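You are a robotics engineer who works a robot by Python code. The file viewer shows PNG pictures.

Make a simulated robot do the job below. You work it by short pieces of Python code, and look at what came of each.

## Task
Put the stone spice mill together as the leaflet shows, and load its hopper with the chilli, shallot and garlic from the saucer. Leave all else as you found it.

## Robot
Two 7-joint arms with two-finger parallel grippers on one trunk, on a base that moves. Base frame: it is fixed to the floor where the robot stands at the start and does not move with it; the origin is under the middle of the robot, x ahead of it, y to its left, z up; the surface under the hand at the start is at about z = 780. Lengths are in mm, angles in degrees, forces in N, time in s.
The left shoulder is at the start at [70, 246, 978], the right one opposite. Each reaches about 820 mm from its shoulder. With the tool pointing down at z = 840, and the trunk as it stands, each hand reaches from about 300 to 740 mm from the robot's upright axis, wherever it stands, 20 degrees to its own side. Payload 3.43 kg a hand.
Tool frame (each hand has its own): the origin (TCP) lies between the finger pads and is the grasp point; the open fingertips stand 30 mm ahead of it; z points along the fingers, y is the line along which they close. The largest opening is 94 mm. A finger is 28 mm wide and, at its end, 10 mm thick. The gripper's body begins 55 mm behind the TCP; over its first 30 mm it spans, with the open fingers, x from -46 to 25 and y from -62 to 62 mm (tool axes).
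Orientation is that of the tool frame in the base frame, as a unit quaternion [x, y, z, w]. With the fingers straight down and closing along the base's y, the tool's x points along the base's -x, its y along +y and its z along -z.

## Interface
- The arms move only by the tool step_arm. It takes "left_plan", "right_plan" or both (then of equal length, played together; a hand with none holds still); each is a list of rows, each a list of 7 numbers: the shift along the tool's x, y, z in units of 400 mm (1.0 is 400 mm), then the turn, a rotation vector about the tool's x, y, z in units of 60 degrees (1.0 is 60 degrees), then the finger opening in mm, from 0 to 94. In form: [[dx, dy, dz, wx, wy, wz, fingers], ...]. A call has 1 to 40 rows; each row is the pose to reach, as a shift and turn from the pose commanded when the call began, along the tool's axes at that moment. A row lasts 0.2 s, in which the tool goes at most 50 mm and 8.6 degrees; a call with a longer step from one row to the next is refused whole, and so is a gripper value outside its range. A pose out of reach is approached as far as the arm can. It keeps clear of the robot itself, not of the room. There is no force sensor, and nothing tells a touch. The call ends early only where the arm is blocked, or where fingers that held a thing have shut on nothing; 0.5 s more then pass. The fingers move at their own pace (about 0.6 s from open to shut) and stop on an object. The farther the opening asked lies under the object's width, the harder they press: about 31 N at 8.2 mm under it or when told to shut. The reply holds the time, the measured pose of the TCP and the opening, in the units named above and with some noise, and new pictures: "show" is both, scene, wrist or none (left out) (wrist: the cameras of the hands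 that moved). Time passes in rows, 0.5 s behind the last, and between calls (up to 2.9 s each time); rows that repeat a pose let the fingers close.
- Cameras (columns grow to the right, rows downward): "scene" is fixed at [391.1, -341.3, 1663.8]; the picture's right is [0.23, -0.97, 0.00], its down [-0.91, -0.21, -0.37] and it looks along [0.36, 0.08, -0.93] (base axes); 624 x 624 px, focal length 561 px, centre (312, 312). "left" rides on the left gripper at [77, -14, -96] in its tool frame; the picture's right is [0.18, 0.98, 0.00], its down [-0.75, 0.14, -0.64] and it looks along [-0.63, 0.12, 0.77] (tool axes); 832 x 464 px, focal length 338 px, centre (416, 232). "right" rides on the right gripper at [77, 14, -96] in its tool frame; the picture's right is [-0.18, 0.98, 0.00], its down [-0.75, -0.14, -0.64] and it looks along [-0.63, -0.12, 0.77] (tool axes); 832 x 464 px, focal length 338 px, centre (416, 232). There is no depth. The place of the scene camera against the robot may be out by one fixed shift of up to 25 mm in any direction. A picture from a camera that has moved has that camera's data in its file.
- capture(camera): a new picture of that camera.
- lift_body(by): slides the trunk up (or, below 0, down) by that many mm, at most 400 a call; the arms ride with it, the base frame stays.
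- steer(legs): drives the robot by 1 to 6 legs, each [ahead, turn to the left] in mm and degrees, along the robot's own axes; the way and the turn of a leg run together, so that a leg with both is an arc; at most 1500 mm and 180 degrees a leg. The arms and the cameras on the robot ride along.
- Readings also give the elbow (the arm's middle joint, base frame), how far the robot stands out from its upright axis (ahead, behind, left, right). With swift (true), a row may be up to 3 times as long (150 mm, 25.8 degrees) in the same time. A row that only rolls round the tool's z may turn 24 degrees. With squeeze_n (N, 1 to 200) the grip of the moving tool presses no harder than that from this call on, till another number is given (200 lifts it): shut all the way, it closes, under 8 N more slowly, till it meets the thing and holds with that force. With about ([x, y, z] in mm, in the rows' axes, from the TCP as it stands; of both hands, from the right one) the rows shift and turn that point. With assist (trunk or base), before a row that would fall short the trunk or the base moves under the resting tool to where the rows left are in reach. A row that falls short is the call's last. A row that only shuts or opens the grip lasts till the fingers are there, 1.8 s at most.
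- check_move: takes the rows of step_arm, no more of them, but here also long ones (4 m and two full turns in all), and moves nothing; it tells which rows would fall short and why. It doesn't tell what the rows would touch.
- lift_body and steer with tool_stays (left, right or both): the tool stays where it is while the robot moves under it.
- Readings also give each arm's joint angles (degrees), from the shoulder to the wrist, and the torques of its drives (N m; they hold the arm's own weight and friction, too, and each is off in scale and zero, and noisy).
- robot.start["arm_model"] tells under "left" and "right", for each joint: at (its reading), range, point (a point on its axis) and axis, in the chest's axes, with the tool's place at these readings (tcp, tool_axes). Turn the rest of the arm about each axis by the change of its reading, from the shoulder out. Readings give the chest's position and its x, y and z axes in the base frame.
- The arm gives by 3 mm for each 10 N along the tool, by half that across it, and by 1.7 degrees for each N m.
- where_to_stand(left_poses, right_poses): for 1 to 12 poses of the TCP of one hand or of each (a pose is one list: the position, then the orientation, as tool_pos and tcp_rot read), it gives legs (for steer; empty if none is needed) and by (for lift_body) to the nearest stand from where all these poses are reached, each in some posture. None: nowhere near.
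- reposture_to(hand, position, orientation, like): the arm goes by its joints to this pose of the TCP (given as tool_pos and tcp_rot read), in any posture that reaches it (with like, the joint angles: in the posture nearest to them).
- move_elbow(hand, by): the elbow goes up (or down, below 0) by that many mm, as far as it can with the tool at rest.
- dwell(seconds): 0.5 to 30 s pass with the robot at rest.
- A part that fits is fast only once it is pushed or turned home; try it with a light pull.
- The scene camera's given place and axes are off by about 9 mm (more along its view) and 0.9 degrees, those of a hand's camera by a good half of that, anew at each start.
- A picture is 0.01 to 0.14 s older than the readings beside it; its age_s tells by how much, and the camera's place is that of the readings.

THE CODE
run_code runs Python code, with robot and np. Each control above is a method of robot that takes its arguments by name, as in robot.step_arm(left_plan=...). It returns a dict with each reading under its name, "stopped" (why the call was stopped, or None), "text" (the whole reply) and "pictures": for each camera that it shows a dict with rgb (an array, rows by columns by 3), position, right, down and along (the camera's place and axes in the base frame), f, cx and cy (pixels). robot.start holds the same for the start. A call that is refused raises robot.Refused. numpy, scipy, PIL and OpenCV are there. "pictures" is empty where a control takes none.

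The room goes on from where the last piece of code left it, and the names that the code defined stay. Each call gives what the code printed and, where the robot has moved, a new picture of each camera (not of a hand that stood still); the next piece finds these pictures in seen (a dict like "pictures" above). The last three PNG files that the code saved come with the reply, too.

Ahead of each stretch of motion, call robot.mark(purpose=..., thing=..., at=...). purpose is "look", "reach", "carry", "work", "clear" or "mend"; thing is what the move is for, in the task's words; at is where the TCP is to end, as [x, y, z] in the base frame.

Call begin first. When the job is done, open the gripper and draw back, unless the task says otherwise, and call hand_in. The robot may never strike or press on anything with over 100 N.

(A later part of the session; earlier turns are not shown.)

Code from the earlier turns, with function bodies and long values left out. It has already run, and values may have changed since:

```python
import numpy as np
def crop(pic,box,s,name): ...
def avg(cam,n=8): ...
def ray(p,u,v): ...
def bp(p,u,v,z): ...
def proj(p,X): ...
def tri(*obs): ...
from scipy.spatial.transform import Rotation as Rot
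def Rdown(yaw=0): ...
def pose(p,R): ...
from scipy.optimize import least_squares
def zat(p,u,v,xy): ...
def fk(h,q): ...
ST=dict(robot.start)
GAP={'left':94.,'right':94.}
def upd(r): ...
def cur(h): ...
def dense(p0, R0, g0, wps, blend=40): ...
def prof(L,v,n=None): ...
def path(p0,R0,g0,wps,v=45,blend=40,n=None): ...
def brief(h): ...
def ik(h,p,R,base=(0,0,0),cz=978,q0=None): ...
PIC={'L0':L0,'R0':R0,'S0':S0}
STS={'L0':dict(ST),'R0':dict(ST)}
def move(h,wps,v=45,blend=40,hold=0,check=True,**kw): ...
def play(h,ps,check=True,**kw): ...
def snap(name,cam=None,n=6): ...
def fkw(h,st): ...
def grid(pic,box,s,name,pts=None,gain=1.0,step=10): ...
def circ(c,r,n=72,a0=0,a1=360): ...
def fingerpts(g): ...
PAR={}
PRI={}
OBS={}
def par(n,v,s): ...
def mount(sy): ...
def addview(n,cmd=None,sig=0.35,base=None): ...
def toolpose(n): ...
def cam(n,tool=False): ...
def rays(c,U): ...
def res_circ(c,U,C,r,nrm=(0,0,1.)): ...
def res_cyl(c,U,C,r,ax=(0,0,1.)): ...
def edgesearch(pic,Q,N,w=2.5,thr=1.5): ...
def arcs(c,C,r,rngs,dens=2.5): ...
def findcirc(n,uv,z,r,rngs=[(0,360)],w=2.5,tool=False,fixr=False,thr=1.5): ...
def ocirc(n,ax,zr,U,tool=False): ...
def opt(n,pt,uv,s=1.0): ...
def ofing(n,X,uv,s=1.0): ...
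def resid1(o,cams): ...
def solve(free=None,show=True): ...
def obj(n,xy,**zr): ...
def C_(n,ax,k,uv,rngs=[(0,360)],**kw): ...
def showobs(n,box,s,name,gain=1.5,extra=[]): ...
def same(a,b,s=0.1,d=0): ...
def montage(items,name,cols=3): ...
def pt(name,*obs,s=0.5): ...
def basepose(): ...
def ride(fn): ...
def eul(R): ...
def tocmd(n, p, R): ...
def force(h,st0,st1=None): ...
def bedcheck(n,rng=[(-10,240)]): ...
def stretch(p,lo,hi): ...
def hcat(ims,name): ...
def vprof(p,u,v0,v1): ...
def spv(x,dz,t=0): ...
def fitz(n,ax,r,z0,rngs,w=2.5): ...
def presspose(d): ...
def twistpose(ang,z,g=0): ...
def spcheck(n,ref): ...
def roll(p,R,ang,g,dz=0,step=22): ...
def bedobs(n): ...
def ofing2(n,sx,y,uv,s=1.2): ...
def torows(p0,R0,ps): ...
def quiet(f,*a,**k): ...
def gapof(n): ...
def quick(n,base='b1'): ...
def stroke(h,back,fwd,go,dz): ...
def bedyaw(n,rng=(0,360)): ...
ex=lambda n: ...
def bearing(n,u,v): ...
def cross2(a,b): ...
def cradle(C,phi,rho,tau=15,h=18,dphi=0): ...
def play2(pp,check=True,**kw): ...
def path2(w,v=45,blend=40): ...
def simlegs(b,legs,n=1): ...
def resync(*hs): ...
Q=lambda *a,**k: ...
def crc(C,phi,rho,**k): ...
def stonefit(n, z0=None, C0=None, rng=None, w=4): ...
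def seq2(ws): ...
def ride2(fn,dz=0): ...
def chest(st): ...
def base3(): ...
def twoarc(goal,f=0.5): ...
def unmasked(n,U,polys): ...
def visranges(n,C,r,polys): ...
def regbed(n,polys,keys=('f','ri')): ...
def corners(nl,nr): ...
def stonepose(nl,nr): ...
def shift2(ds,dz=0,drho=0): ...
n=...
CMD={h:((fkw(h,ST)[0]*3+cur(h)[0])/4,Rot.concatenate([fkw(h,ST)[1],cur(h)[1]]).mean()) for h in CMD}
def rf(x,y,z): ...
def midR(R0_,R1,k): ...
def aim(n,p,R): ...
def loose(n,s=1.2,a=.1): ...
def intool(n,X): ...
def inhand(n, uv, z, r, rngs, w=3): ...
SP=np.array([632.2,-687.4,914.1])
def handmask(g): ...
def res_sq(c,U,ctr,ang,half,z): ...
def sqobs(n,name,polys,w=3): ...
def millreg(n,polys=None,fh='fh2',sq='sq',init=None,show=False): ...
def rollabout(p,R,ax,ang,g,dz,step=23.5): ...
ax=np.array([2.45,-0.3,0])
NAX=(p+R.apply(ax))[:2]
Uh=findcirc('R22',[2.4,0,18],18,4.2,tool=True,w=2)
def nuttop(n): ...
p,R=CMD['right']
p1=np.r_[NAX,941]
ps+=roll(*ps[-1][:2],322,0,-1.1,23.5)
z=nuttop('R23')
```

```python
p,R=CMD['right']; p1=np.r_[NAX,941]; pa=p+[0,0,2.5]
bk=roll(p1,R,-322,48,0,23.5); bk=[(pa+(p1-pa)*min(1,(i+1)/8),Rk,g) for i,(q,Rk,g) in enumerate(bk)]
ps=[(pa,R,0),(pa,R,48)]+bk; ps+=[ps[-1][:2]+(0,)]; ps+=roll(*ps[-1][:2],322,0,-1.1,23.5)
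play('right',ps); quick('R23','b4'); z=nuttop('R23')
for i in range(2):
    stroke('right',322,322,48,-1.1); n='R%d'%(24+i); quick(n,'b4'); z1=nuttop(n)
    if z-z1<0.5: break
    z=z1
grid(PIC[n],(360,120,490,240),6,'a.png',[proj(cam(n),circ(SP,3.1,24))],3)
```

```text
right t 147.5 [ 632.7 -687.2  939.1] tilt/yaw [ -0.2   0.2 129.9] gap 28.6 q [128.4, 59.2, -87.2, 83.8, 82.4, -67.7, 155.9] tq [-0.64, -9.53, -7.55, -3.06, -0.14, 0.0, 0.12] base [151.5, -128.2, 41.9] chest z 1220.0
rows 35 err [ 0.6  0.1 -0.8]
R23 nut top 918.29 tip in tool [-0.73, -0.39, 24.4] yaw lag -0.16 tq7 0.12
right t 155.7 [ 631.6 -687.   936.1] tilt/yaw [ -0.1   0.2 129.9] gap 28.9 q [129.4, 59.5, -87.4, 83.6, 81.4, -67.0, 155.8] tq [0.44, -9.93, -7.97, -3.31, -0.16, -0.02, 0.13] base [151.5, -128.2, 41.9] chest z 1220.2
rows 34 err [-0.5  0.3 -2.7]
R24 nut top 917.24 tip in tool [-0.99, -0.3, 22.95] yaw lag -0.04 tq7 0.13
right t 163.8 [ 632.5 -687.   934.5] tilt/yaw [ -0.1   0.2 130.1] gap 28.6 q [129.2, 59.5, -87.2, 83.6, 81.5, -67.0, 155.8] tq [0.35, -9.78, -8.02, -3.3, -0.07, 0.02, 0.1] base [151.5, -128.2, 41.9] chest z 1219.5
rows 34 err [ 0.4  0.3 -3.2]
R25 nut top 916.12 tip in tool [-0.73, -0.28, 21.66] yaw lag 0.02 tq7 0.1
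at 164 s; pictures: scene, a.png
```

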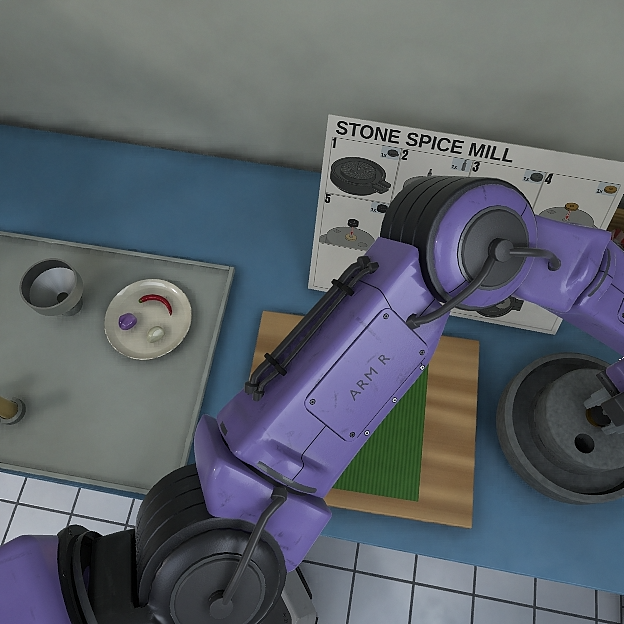

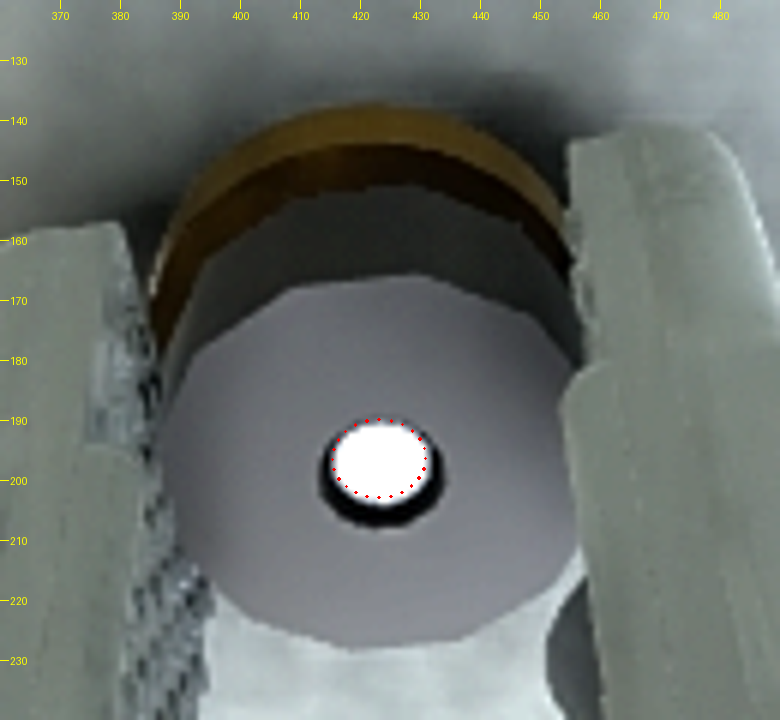

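```python
z=916.12
for i in range(3):
    stroke('right',322,322,48,-0.7); n='R%d'%(26+i); quick(n,'b4'); z1=nuttop(n)
    if z-z1<0.7: break
    z=z1
grid(PIC[n],(360,120,490,240),6,'a.png',[proj(cam(n),circ(SP,3.1,24))],3)
```

```text
right t 172.0 [ 632.8 -687.2  934.1] tilt/yaw [ -0.2   0.1 131. ] gap 28.6 q [127.8, 59.7, -86.7, 83.2, 82.4, -68.0, 155.2] tq [0.98, -10.14, -7.42, -3.15, 0.31, 0.17, 0.6] base [151.5, -128.2, 41.9] chest z 1219.5
rows 34 err [ 0.7  0.1 -2.9]
R26 nut top 915.45 tip in tool [-1.06, -0.21, 21.27] yaw lag 0.87 tq7 0.6
at 172 s; pictures: scene, a.png
```

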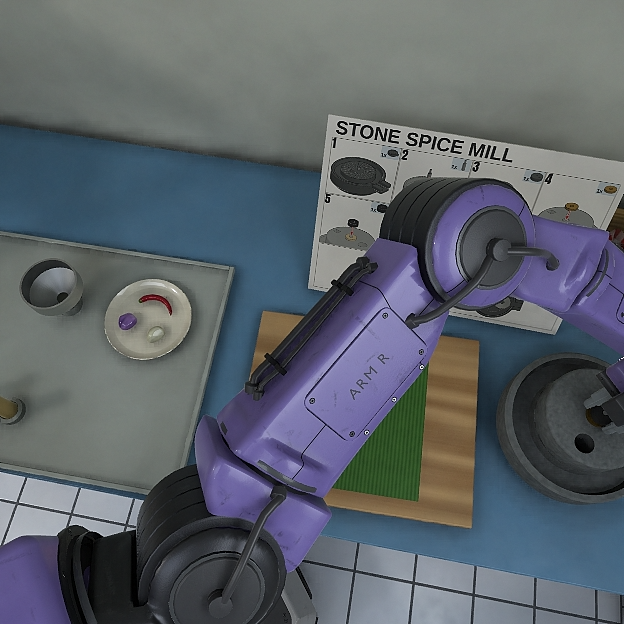

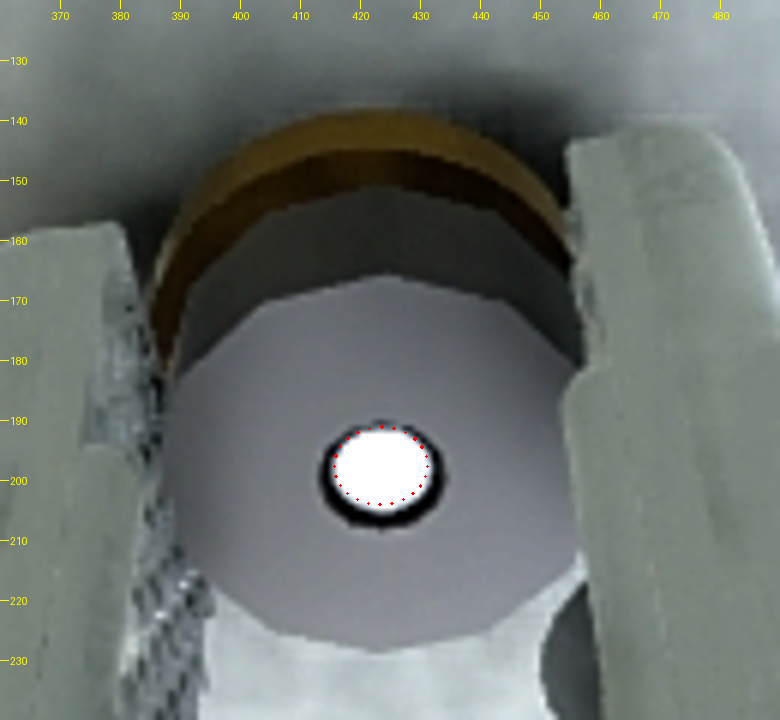

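```python
p,R=CMD['right']; robot.mark(purpose='clear',thing='nut',at=(p+[0,0,50]).round(1).tolist())
play('right',[(p,R,50)])
robot.mark(purpose='reach',thing='handle peg',at=[467,253,846])
r=move('right',[(p+[0,0,55],Rdown(150),50),([680,-470,990],Rdown(235),48),([670,-120,985],Rdown(325),46),([467.5,252.5,965],Rdown(55),44),([467.5,252.5,935],Rdown(60),44)],v=48,blend=[30,200,200,20]); quick('R27','b4')
loose('R27'); C_('R27','pgh','o',None,[(150,330)]);C_('R27','pgh','i',None,[(170,310)]); solve(free=['vR27'],show=['v'])
quick('L31','b4')
hcat([showobs('R27',(370,60,480,240),6,None,2.2),grid(PIC['L31'],(290,225,350,300),12,None,None,2)],'a.png')
```

```text
right t 172.6 [ 631.9 -687.1  936. ] tilt/yaw [ -0.2  -0.1 129.9] gap 50.5 q [127.8, 59.7, -86.6, 83.2, 82.5, -68.0, 156.1] tq [-0.21, -10.64, -7.31, -3.82, 0.02, 0.02, 0.1] base [151.5, -128.2, 41.9] chest z 1219.5
rows 1 err [-0.2  0.2 -1. ]
right t 180.7 [468.1 250.6 934.5] tilt/yaw [ 0.  -0.2 60. ] gap 44.3 q [114.5, -14.7, 40.0, 73.9, -24.1, -60.0, 56.8] tq [16.72, 4.73, 4.08, -5.39, -0.01, 0.1, 0.0] base [151.5, -128.2, 41.9] chest z 1220.5
rows 38 err [ 0.6 -1.9 -0.5]
R27 circ [466.62, 253.45, 18.77] z 799.914098899866 n 36 / 36 rms 0.11
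R27 circ [466.68, 253.4, 12.52] z 800.152531350239 n 18 / 18 rms 0.18
vR27 [0.05, -0.03, 0.91, 0.0, -0.01, -0.0] +- [0.27, 0.28, 0.84, 0.1, 0.1, 0.1]
bad []
at 181 s; pictures: scene, right, a.png
```

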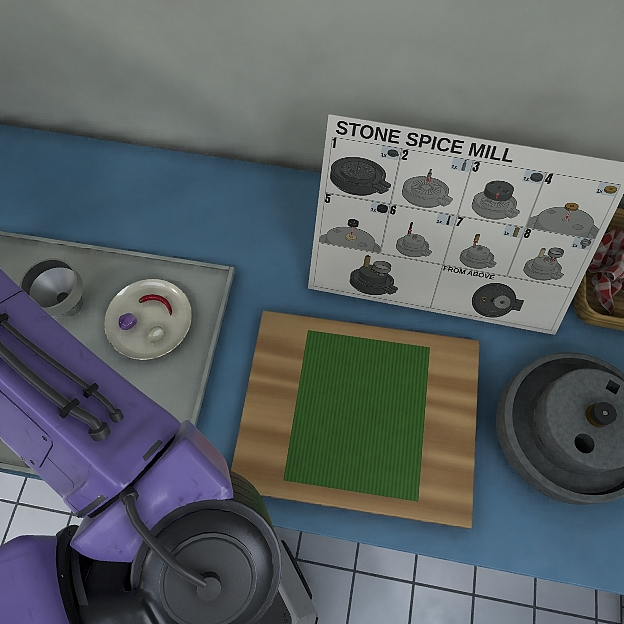

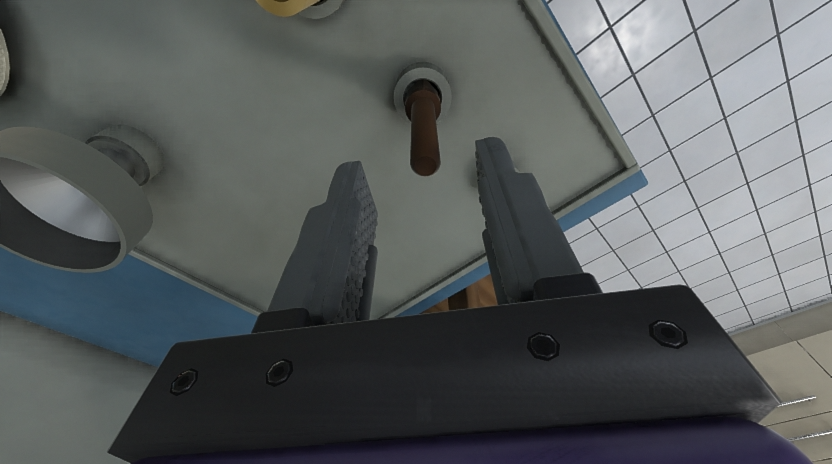

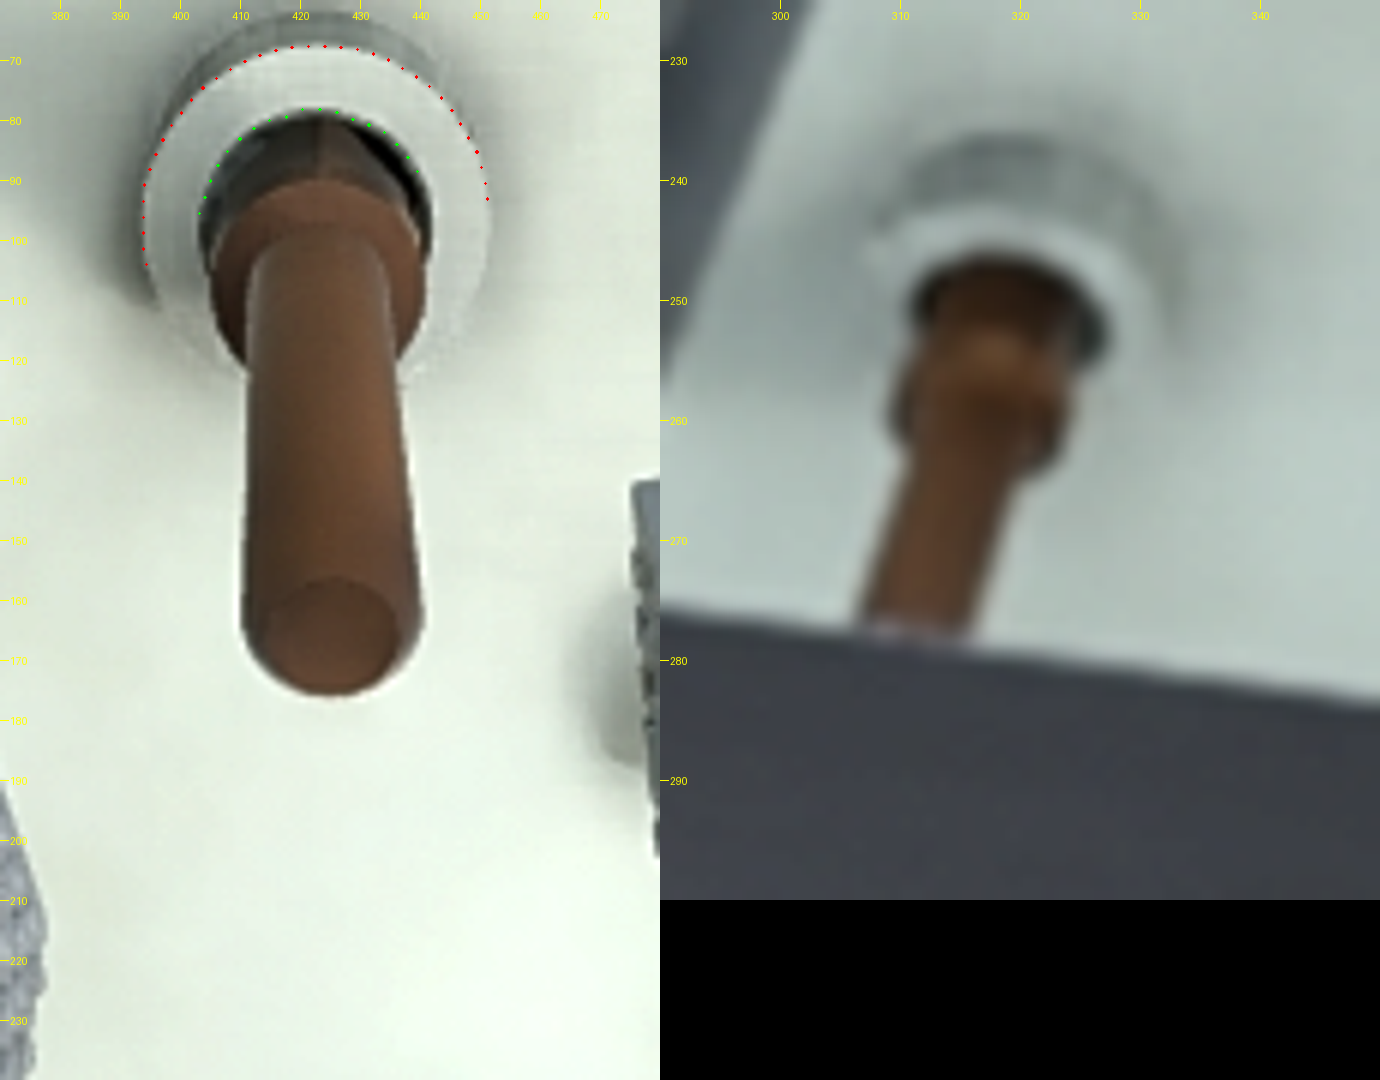

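```python
obj('pg',PAR['pgh'],t=(886,5.4),c=(814,11),cb=(808,11))
C_('R27','pg','t',(425.3,166),[(160,330)],w=1.5);C_('R6','pg','t',(536,246),w=1.2)
C_('L2','pg','c',None,[(30,200)],w=3);C_('L1','pg','c',None,[(30,210)],w=2);C_('R27','pg','c',None,[(100,150),(-40,0)],w=2);C_('R27','pg','cb',None,[(170,300)],w=2);C_('L2','pg','cb',None,[(80,190)],w=3)
solve(free=['pg','pg_t','pg_c','pg_cb'])
def tenon(ctr,ang,z0,z1,half=7.5):
    return np.array([np.r_[ctr,0]+Rot.from_euler('z',ang+90*k,degrees=True).apply([half,half,z]) for k in range(4) for z in np.linspace(z0,z1,6)])
for a in(0,4.3,9): print(a,proj(cam('R27'),tenon(PAR['pg'],a,803,803))[12])
hcat([showobs('R27',(390,60,460,180),7,None,2.5,[proj(cam('R27'),tenon(PAR['pg'],4.3,797,808))]),showobs('L2',(160,90,280,200),7,None,2.5,[proj(cam('L2'),tenon(PAR['pg'],4.3,797,808))])],'a.png')
```

```text
R27 circ [468.68, 255.27, 5.78] z 886.0 n 8 / 10 rms 0.18
R6 circ [462.14, 254.98, 5.01] z 886.0 n 24 / 24 rms 0.14
L2 circ [465.95, 254.09, 10.92] z 814.0 n 28 / 30 rms 0.19
L1 circ [466.36, 253.83, 11.13] z 814.0 n 17 / 24 rms 0.25
R27 circ [467.66, 254.82, 11.18] z 814.0 n 10 / 10 rms 0.11
R27 circ [468.16, 253.61, 12.45] z 808.0 n 9 / 16 rms 0.5
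L2 circ [463.57, 256.61, 8.61] z 808.0 n 12 / 16 rms 0.47
pg [466.97, 253.31] +- [0.04, 0.05]
pg_t [889.15, 5.01] +- [0.11, 0.06]
pg_c [813.22, 11.44] +- [0.11, 0.05]
pg_cb [805.53, 11.25] +- [0.18, 0.09]
bad [(('R27', 'pg_t', 'c'), 8.9), (('L2', 'pg_c', 'c'), 8.0), (('R27', 'pg_c', 'c'), 13.3), (('R27', 'pg_cb', 'c'), 13.4), (('L2', 'pg_cb', 'c'), 11.3)]
0 [423.7  82.8]
4.3 [422.4  82.8]
9 [421.   82.8]
at 181 s; pictures: a.png
```

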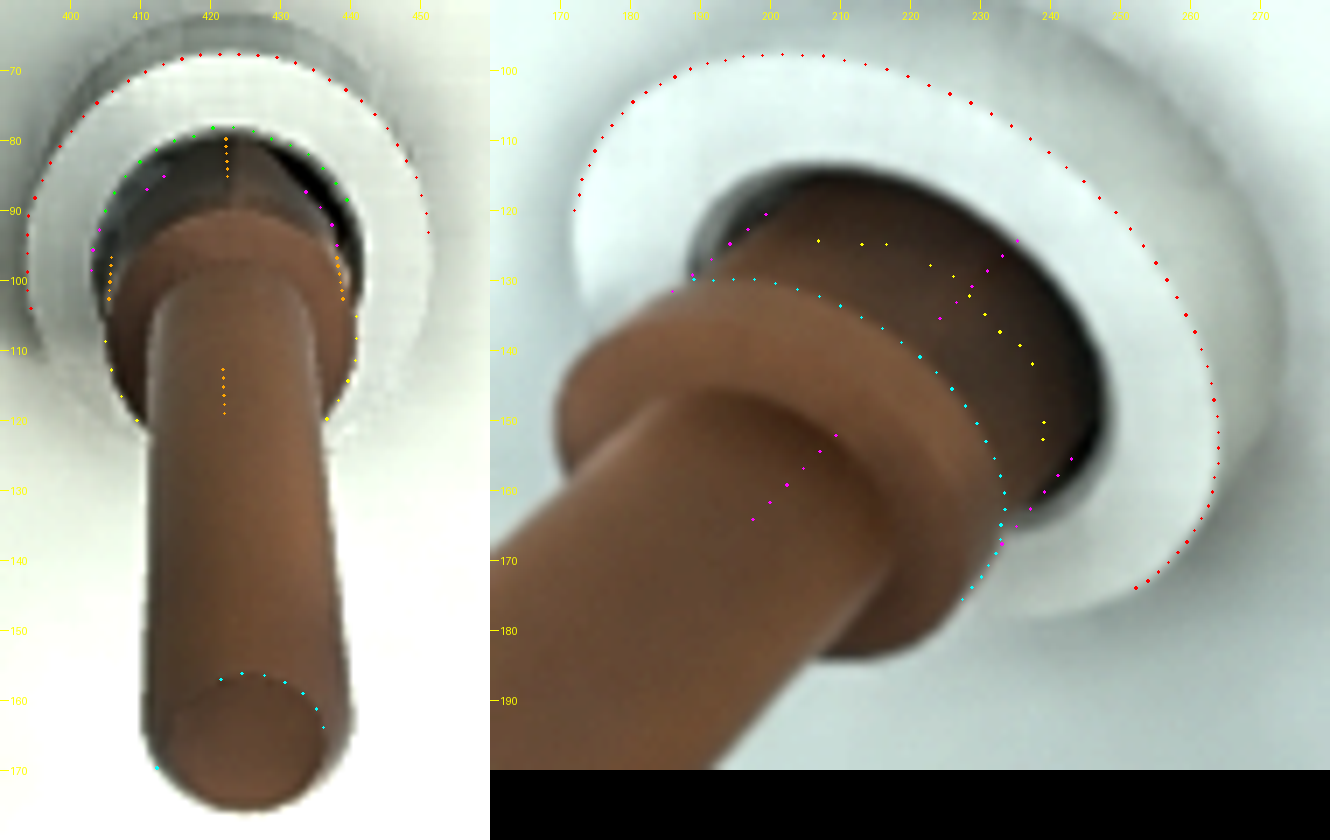

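```python
for k in [k for k in OBS if isinstance(k[1],str) and k[1].startswith('pg_')]: del OBS[k]
Rg=Rdown(60); p,R=aim('R27',np.r_[PAR['pgh'],849.7]-Rg.apply([1.5,0,0]),Rg)
ps=path(*CMD['right'],GAP['right'],[(p+[0,0,60],R,42),(p,R,34)],v=28); ps+=[(p,R,0)]
r=play('right',ps); quick('R28','b4'); print(force('right',STS['R27']))
loose('R28',.6); PAR['vR28'][:]=0; C_('R28','pgh','i',None,[(200,265)]); C_('R28','pgh','o',None,[(195,275)]); solve(free=['vR28'],show=['v']); print(intool('R28',np.r_[PAR['pgh'],786.5]).tolist())
robot.mark(purpose='carry',thing='handle peg',at=[679,-707,929])
r=move('right',[(p+[0,0,125],R,0),([660,-100,1000],Rdown(15),0),([700,-480,1005],Rdown(-30),0),([678,-706,1008],Rdown(-55),0),([678,-706,990],Rdown(-55),0)],v=48,blend=[55,180,100,9]); quick('R29','b4')
Us=millreg('R29')
hcat([grid(PIC[n],(390,110,460,290),6,None,None,2.5) for n in('R28','R29')],'a.png')
```

```text
right t 182.6 [467.7 255.1 850. ] tilt/yaw [ 0.   0.3 60.2] gap 13.0 q [99.4, -15.8, 39.3, 64.6, -35.1, -58.2, 58.7] tq [16.43, 1.87, 4.23, -4.28, 0.13, 0.13, 0.06] base [151.5, -128.2, 41.9] chest z 1219.8
rows 6 err [ 0.3  0.2 -0.3]
(array([3.2, 0.2, 1.4]), [0.04, 0.52, 0.04])
R28 circ [467.22, 252.88, 12.41] z 800.152531350239 n 11 / 11 rms 0.11
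R28 circ [467.38, 253.04, 18.71] z 799.914098899866 n 21 / 21 rms 0.09
vR28 [-0.87, 0.02, 1.52, 0.02, 0.01, -0.0] +- [0.16, 0.17, 0.5, 0.1, 0.1, 0.1]
bad [(('R28', 'pgh_i', 'c'), 5.3), (('R28', 'pgh_o', 'c'), 4.6)]
[1.27, -0.93, 64.79]
right t 188.6 [ 677.7 -705.6  988.1] tilt/yaw [ -0.1   0.1 -54.9] gap 13.0 q [152.4, 58.7, -96.7, 71.9, 58.8, -68.9, -1.5] tq [0.37, -16.69, -5.18, -5.87, 0.05, 0.01, 0.1] base [151.5, -128.2, 41.9] chest z 1220.0
rows 27 err [-0.3  0.4 -1.9]
R29 [1.25, -1.72, 0.13, 0.01, 0.03, -0.0] [1.4, 3.7] spindle tip in tool [43.86, -27.16, 74.06] [-0.04, 0.08, -55.11]
at 189 s; pictures: scene, right, a.png
```

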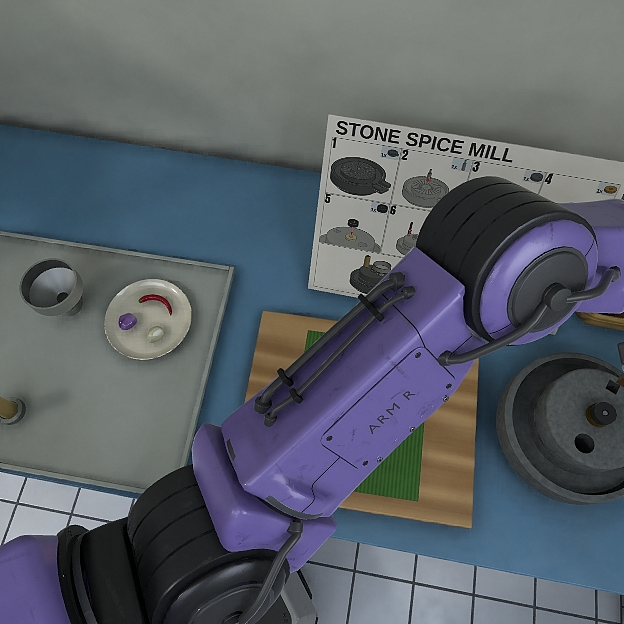

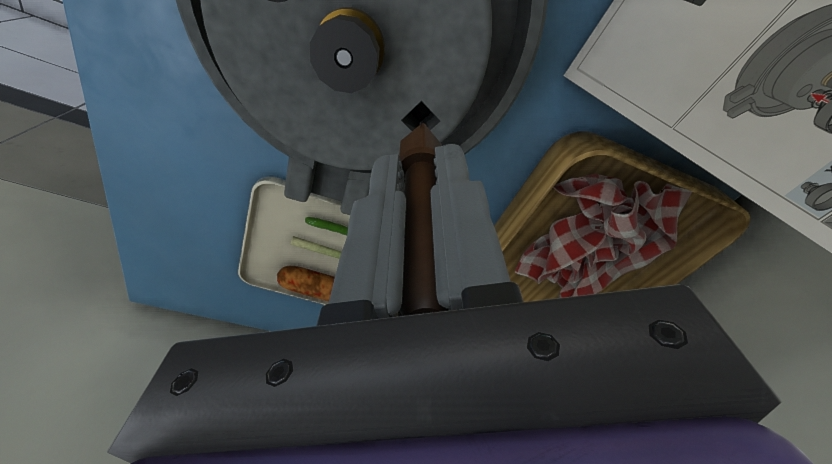

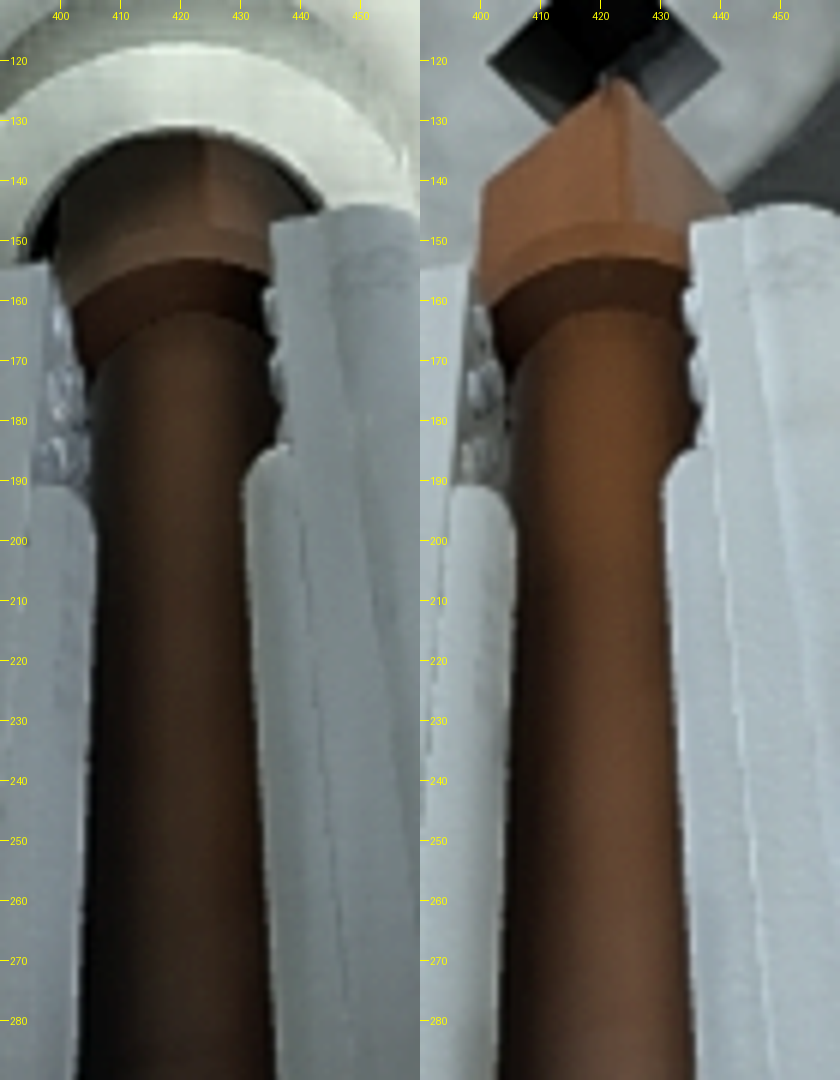

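```python
def fitsq(c,z,x0,sides,fixhalf=None,w=2.5,span=5):
    x=np.array(x0,float)
    for it in range(3):
        Qs=[];Ns=[]
        for k,(t0,t1) in sides.items():
            Rk=Rot.from_euler('z',x[2]+90*k,degrees=True); P_=proj(c,np.r_[x[:2],z]+Rk.apply([[x[3],t,0] for t in np.linspace(t0,t1,10)])); T=P_[-1]-P_[0]; T/=np.linalg.norm(T); Qs+=list(P_); Ns+=[[-T[1],T[0]]]*10
        U=edgesearch(c,np.array(Qs),np.array(Ns),w if it==0 else 1.2)
        s=least_squares(lambda x:np.r_[res_sq(c,U,x[:2],x[2],x[3],z),(x[3]-x0[3])*(30 if fixhalf else .5)],x,loss='soft_l1',f_scale=.3); x=s.x
    print(x.round(2).tolist(),len(U),np.sqrt(np.mean(s.fun**2)).round(2)); return x,U
ct=cam('R29',True)
T,U1=fitsq(ct,64,[1.3,0,57,7.3],{0:(-5,3),-1:(-5.5,5)},True)
Hq,U2=fitsq(cam('R29'),892.7,PAR['sq'],{1:(-6,6),2:(-6,6),0:(0,6),3:(-6,0)})
print('hole in tool',intool('R29',np.r_[Hq[:2],892.7]).tolist(),'hole angle in tool',eul(toolpose('R29')[1])[2]-Hq[2]+90)
Uc=findcirc('R29',[1.3,0,33.3],33.3,11,[(-60,35)],tool=True,w=2)
grid(PIC['R29'],(390,95,455,180),12,'a.png',[U1,U2,Uc,proj(ct,tenon(T[:2],T[2],38,64,7.3))],2.5)
```

```text
[2.23, -0.1, 60.31, 7.3] 20 0.14
[678.96, -707.39, -21.9, 7.87] 40 0.06
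hole in tool [0.69, -0.22, 95.38] hole angle in tool 56.79340679974007
R29 circ [1.33, -0.13, 11.17] z 33.3 n 14 / 15 rms 0.17
at 189 s; pictures: a.png
```

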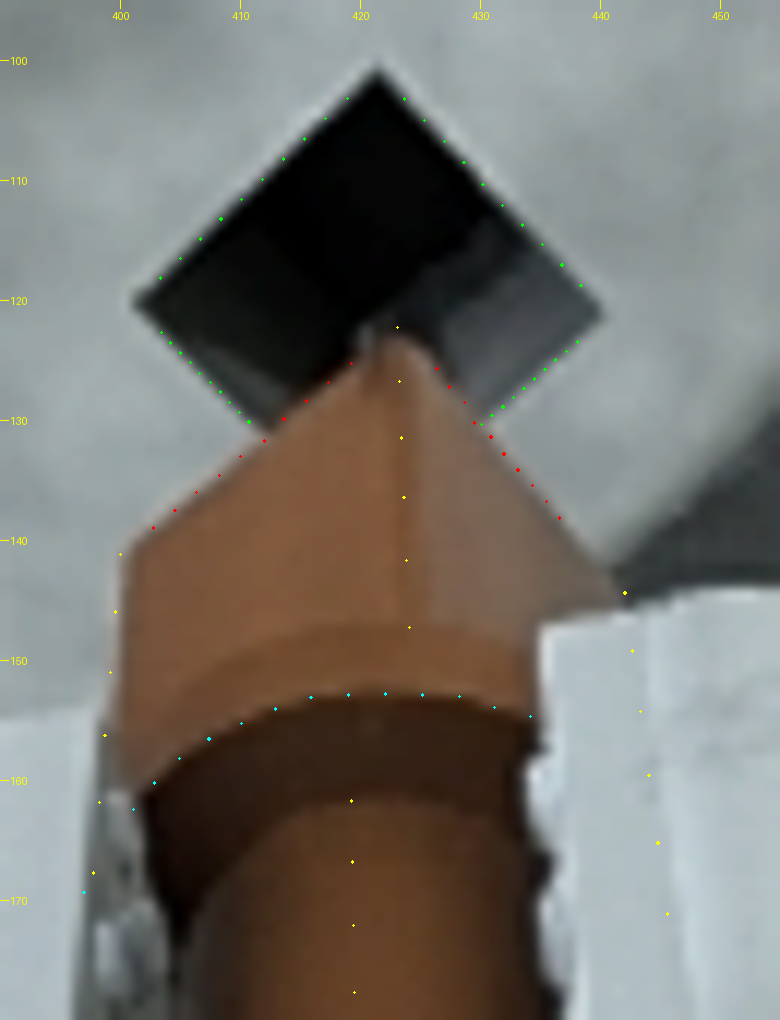

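```python
PT_=np.array([1.7,-0.1,64.3]); HC=np.r_[Hq[:2],892.7]; Rg=Rdown(-51.7)
p,R=aim('R29',HC+[0,0,2.5]-Rg.apply(PT_),Rg)
r=move('right',[(p,R,0)],v=15); quick('R30','b4')
pm=handmask(13)+[[(395,150),(398,138),(423,119),(447,145)]]
Us=millreg('R30',pm,sq=None,init=PAR['vR29']); 
def nutreg(n):
    Q(n,'nu2','i',None,w=2); quiet(solve,free=['v'+n]); print(n,PAR['v'+n].round(2).tolist(),[round(float(np.linalg.norm(resid1(o,{}))),1) for o in OBS.values() if o[1]==n])
obj('nu2',SP[:2],i=(914.1,3.1)); C_('R29','nu2','i',None,w=1.2); PRI['nu2_i']=(np.array([914.1,3.1]),np.array([.01,1])); solve(free=['nu2','nu2_i'])
nutreg('R30'); print('hole in tool',intool('R30',HC).tolist(),eul(toolpose('R30')[1]))
showobs('R30',(250,0,560,200),4.5,'a.png',2.2)
```

```text
right t 189.7 [ 677.8 -708.6  959.3] tilt/yaw [  0.3  -0.3 -51.4] gap 13.0 q [152.4, 61.8, -94.6, 71.1, 57.6, -64.9, -6.6] tq [-0.69, -16.66, -4.86, -5.67, -0.07, -0.01, 0.06] base [151.5, -128.2, 41.9] chest z 1220.0
rows 3 err [-0.6 -1.8 -2.1]
R30 [0.49, -1.88, 0.4, -0.02, -0.01, 0.01] [1.6] spindle tip in tool [45.93, -23.49, 45.12] [0.21, -0.31, -51.5]
R29 circ [632.14, -687.77, 3.13] z 914.1 n 24 / 24 rms 0.07
nu2 [632.14, -687.77] +- [0.05, 0.05]
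nu2_i [914.1, 3.13] +- [0.01, 0.04]
bad []
R30 [0.59, -1.91, 0.27, -0.02, 0.01, 0.01] [1.6, 1.0]
hole in tool [1.37, 0.54, 66.72] [0.2, -0.3, -51.5]
at 190 s; pictures: scene, right, a.png
```

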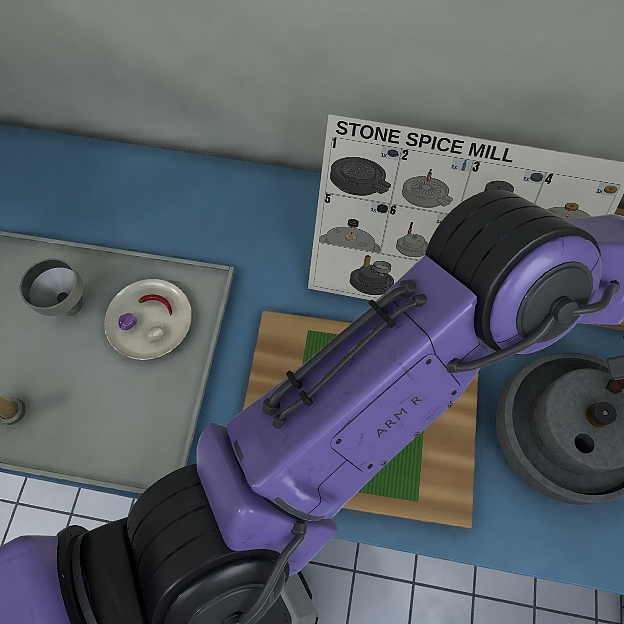

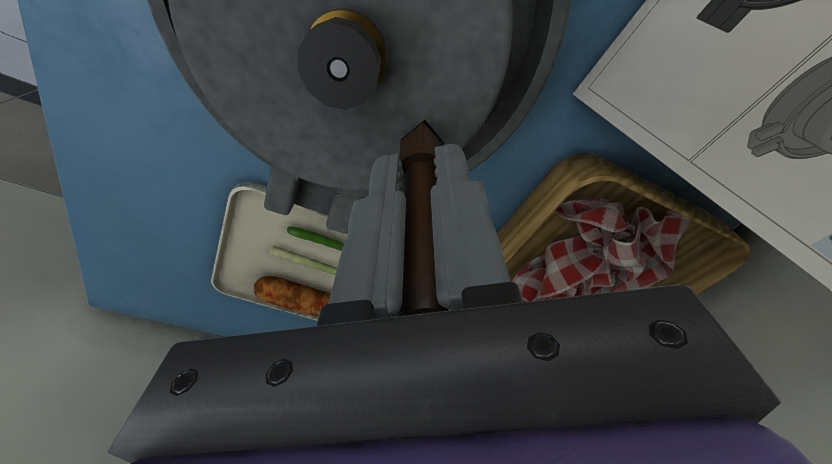

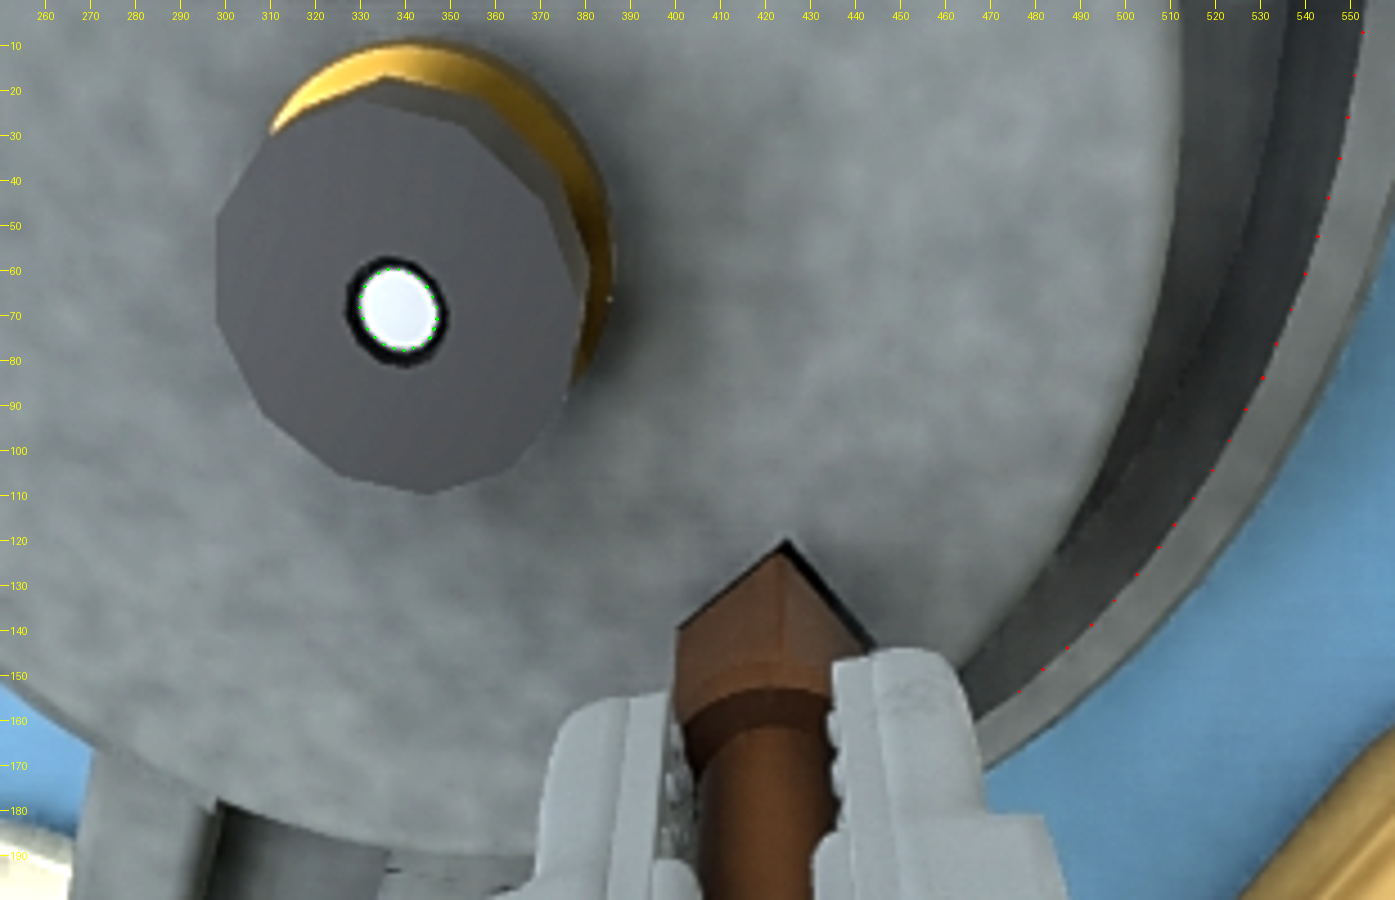

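```python
p,R=CMD['right']; p=p+R.apply([-0.3,0.6,0])
robot.mark(purpose='work',thing='handle peg',at=[float(p[0]),float(p[1]),930])
r=play('right',[(p+[0,0,-d],R,0) for d in(1,2.5,4.5,7.5,11)])
def pegcheck(n,ref='R30'):
    quick(n,'b4'); quiet(millreg,n,pm,sq=None,init=PAR['vR30']); nutreg(n); print('hole in tool',intool(n,HC).tolist(),eul(toolpose(n)[1]),'force',force('right',STS[ref])); print(vprof(PIC[n],421,110,180))
    grid(PIC[n],(380,100,470,190),7,'a.png',None,2.5)
pegcheck('R31'); print(vprof(PIC['R30'],421,110,180))
```

```text
right t 191.1 [ 680.  -707.7  948.1] tilt/yaw [  0.4  -0.2 -51.4] gap 13.0 q [151.9, 63.3, -93.5, 70.1, 57.0, -64.1, -6.2] tq [-0.84, -16.86, -4.49, -6.13, 0.01, 0.22, 0.07] base [151.5, -128.2, 41.9] chest z 1220.0
rows 5 err [ 0.9 -1.1 -2.3]
R31 [1.13, -2.15, 1.05, 0.0, 0.03, 0.01] [1.8, 1.3]
hole in tool [2.35, -0.15, 56.01] [0.2, -0.14, -51.57] force (array([-1.6,  0.7,  0.9]), [0.07, -0.13, 0.0])
[(129.0, -11.9), (133.7, 1.5), (145.1, 1.3), (147.0, -1.7), (152.8, -6.2), (161.8, 4.7)]
[(115.9, -1.4), (122.1, -10.5), (126.1, 1.8), (147.0, -2.5), (152.9, -7.7), (161.8, 5.5)]
at 191 s; pictures: scene, right, a.png
```

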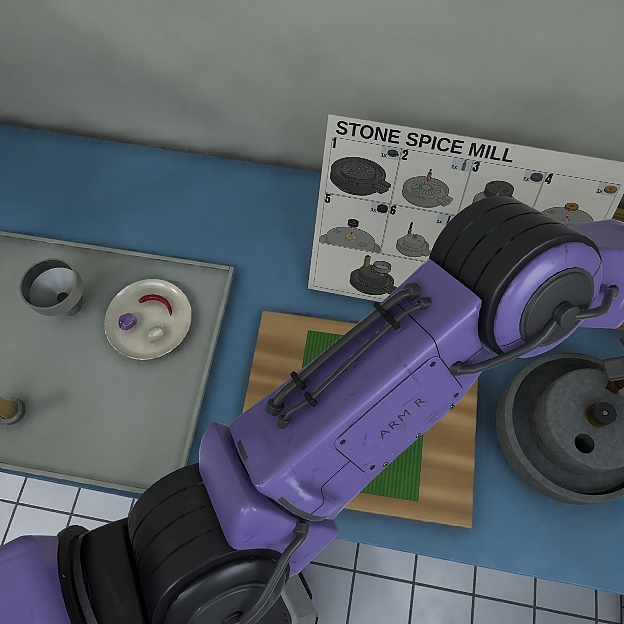

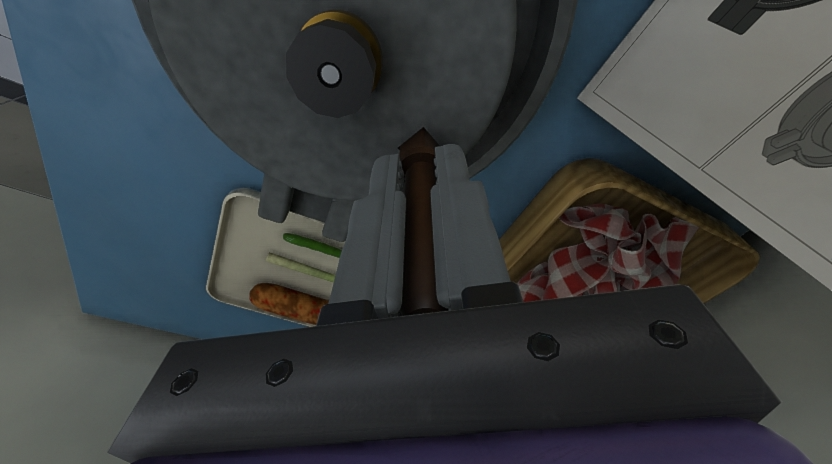

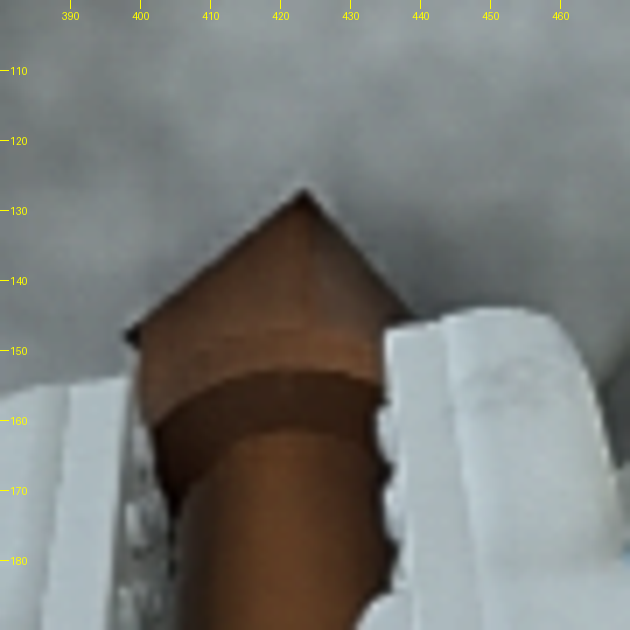

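```python
p,R=CMD['right']; p=p+R.apply([0.3,0,0]); pP=p.copy()
r=play('right',[(p+[0,0,-d],R,0) for d in(4,9,14,18,22,26)]); pegcheck('R32')
```

```text
right t 192.6 [ 679.1 -704.8  932.9] tilt/yaw [  0.1  -0.6 -51.3] gap 13.0 q [151.2, 65.6, -91.6, 68.7, 55.9, -61.8, -6.6] tq [0.1, -9.16, -1.5, -2.34, 0.04, 0.18, -0.02] base [151.5, -128.2, 41.9] chest z 1221.8
rows 6 err [0.2 1.6 8.5]
R32 [1.79, -2.49, -0.41, -0.07, 0.24, -0.07] [2.0, 2.1, 1.6]
hole in tool [1.36, -0.72, 40.03] [-0.15, -0.47, -51.47] force (array([-1.7,  0.4, 17.7]), [0.1, -0.06, -0.07])
[(122.1, -1.5), (139.1, -1.5), (142.0, -1.6), (146.9, -8.2), (152.9, -1.7), (161.7, 3.5)]
at 193 s; pictures: scene, right, a.png
```

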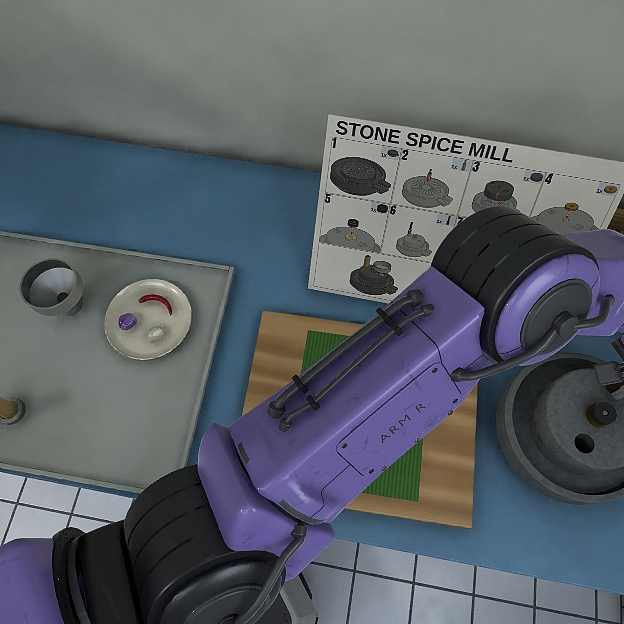

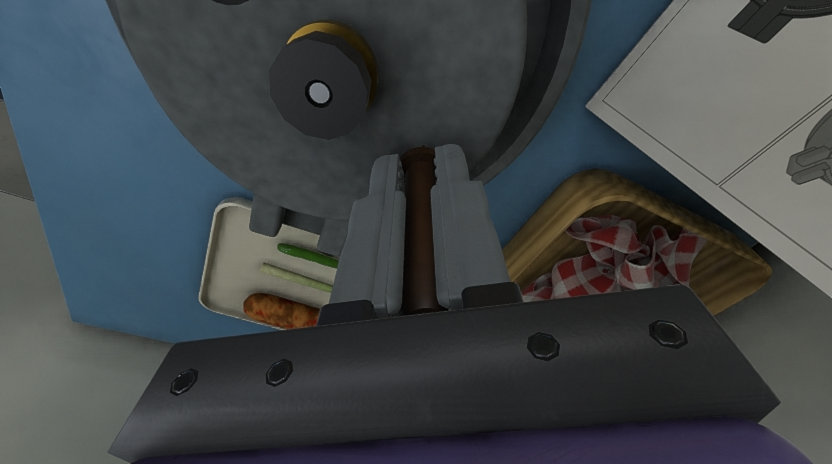

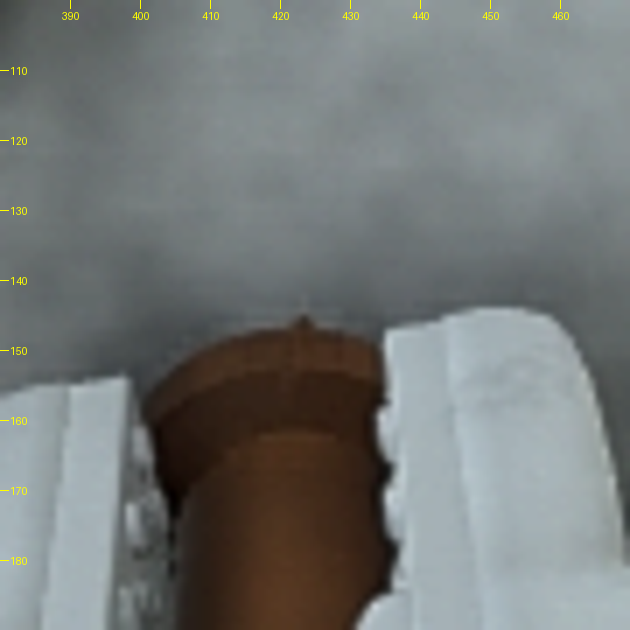

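```python
p,R=CMD['right']
r=play('right',[(p+[0,0,-d],R,0) for d in(4,7.5)]); pegcheck('R33')
```

```text
right t 193.4 [ 679.  -704.6  932.6] tilt/yaw [  0.1  -0.7 -51.3] gap 13.1 q [151.1, 66.1, -91.4, 68.0, 55.8, -61.8, -6.5] tq [2.25, -1.44, 0.8, 1.6, 0.07, -0.16, 0.06] base [151.5, -128.2, 41.9] chest z 1221.2
rows 2 err [ 0.1  1.8 15.7]
R33 [1.32, -2.07, -0.09, -0.09, 0.2, -0.04] [1.9, 2.4, 1.9]
hole in tool [1.3, -0.67, 39.68] [-0.12, -0.7, -51.36] force (array([-0.5, -0.4, 32.2]), [-0.13, 0.06, -0.0])
[(122.0, -1.2), (139.2, -1.5), (142.4, -1.7), (147.1, -9.1), (153.0, -4.5), (162.0, 3.8)]
at 193 s; pictures: scene, a.png
```

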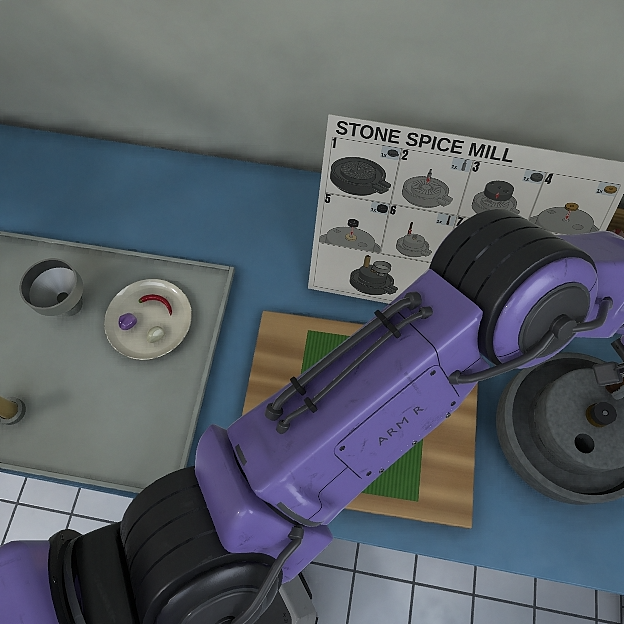

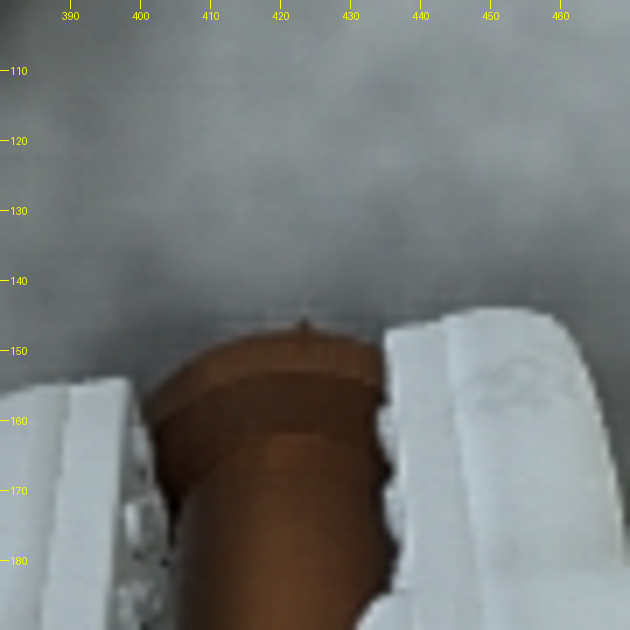

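```python
p,R=CMD['right']
r=play('right',[(p+[0,0,d],R,0) for d in(9,17,21.5)]); pegcheck('R34')
```

```text
right t 194.4 [ 679.1 -707.4  937.3] tilt/yaw [  0.2  -0.2 -51.5] gap 13.0 q [151.6, 64.6, -92.4, 69.5, 56.4, -62.7, -6.6] tq [-0.17, -17.85, -4.57, -5.45, 0.08, 0.14, 0.04] base [151.5, -128.2, 41.9] chest z 1220.2
rows 3 err [ 0.2 -1.  -1.1]
R34 [1.83, -2.26, 0.1, -0.03, 0.04, 0.01] [1.7, 1.8]
hole in tool [1.67, -0.58, 44.26] [0.18, -0.2, -51.56] force (array([ 0.3, -2. , -0.8]), [0.36, 0.24, 0.01])
[(132.0, -1.4), (134.6, -1.2), (136.7, -1.2), (141.1, -9.7), (145.8, 2.7), (150.6, 1.2), (153.0, -6.0), (162.0, 3.1)]
at 194 s; pictures: scene, right, left, a.png
```

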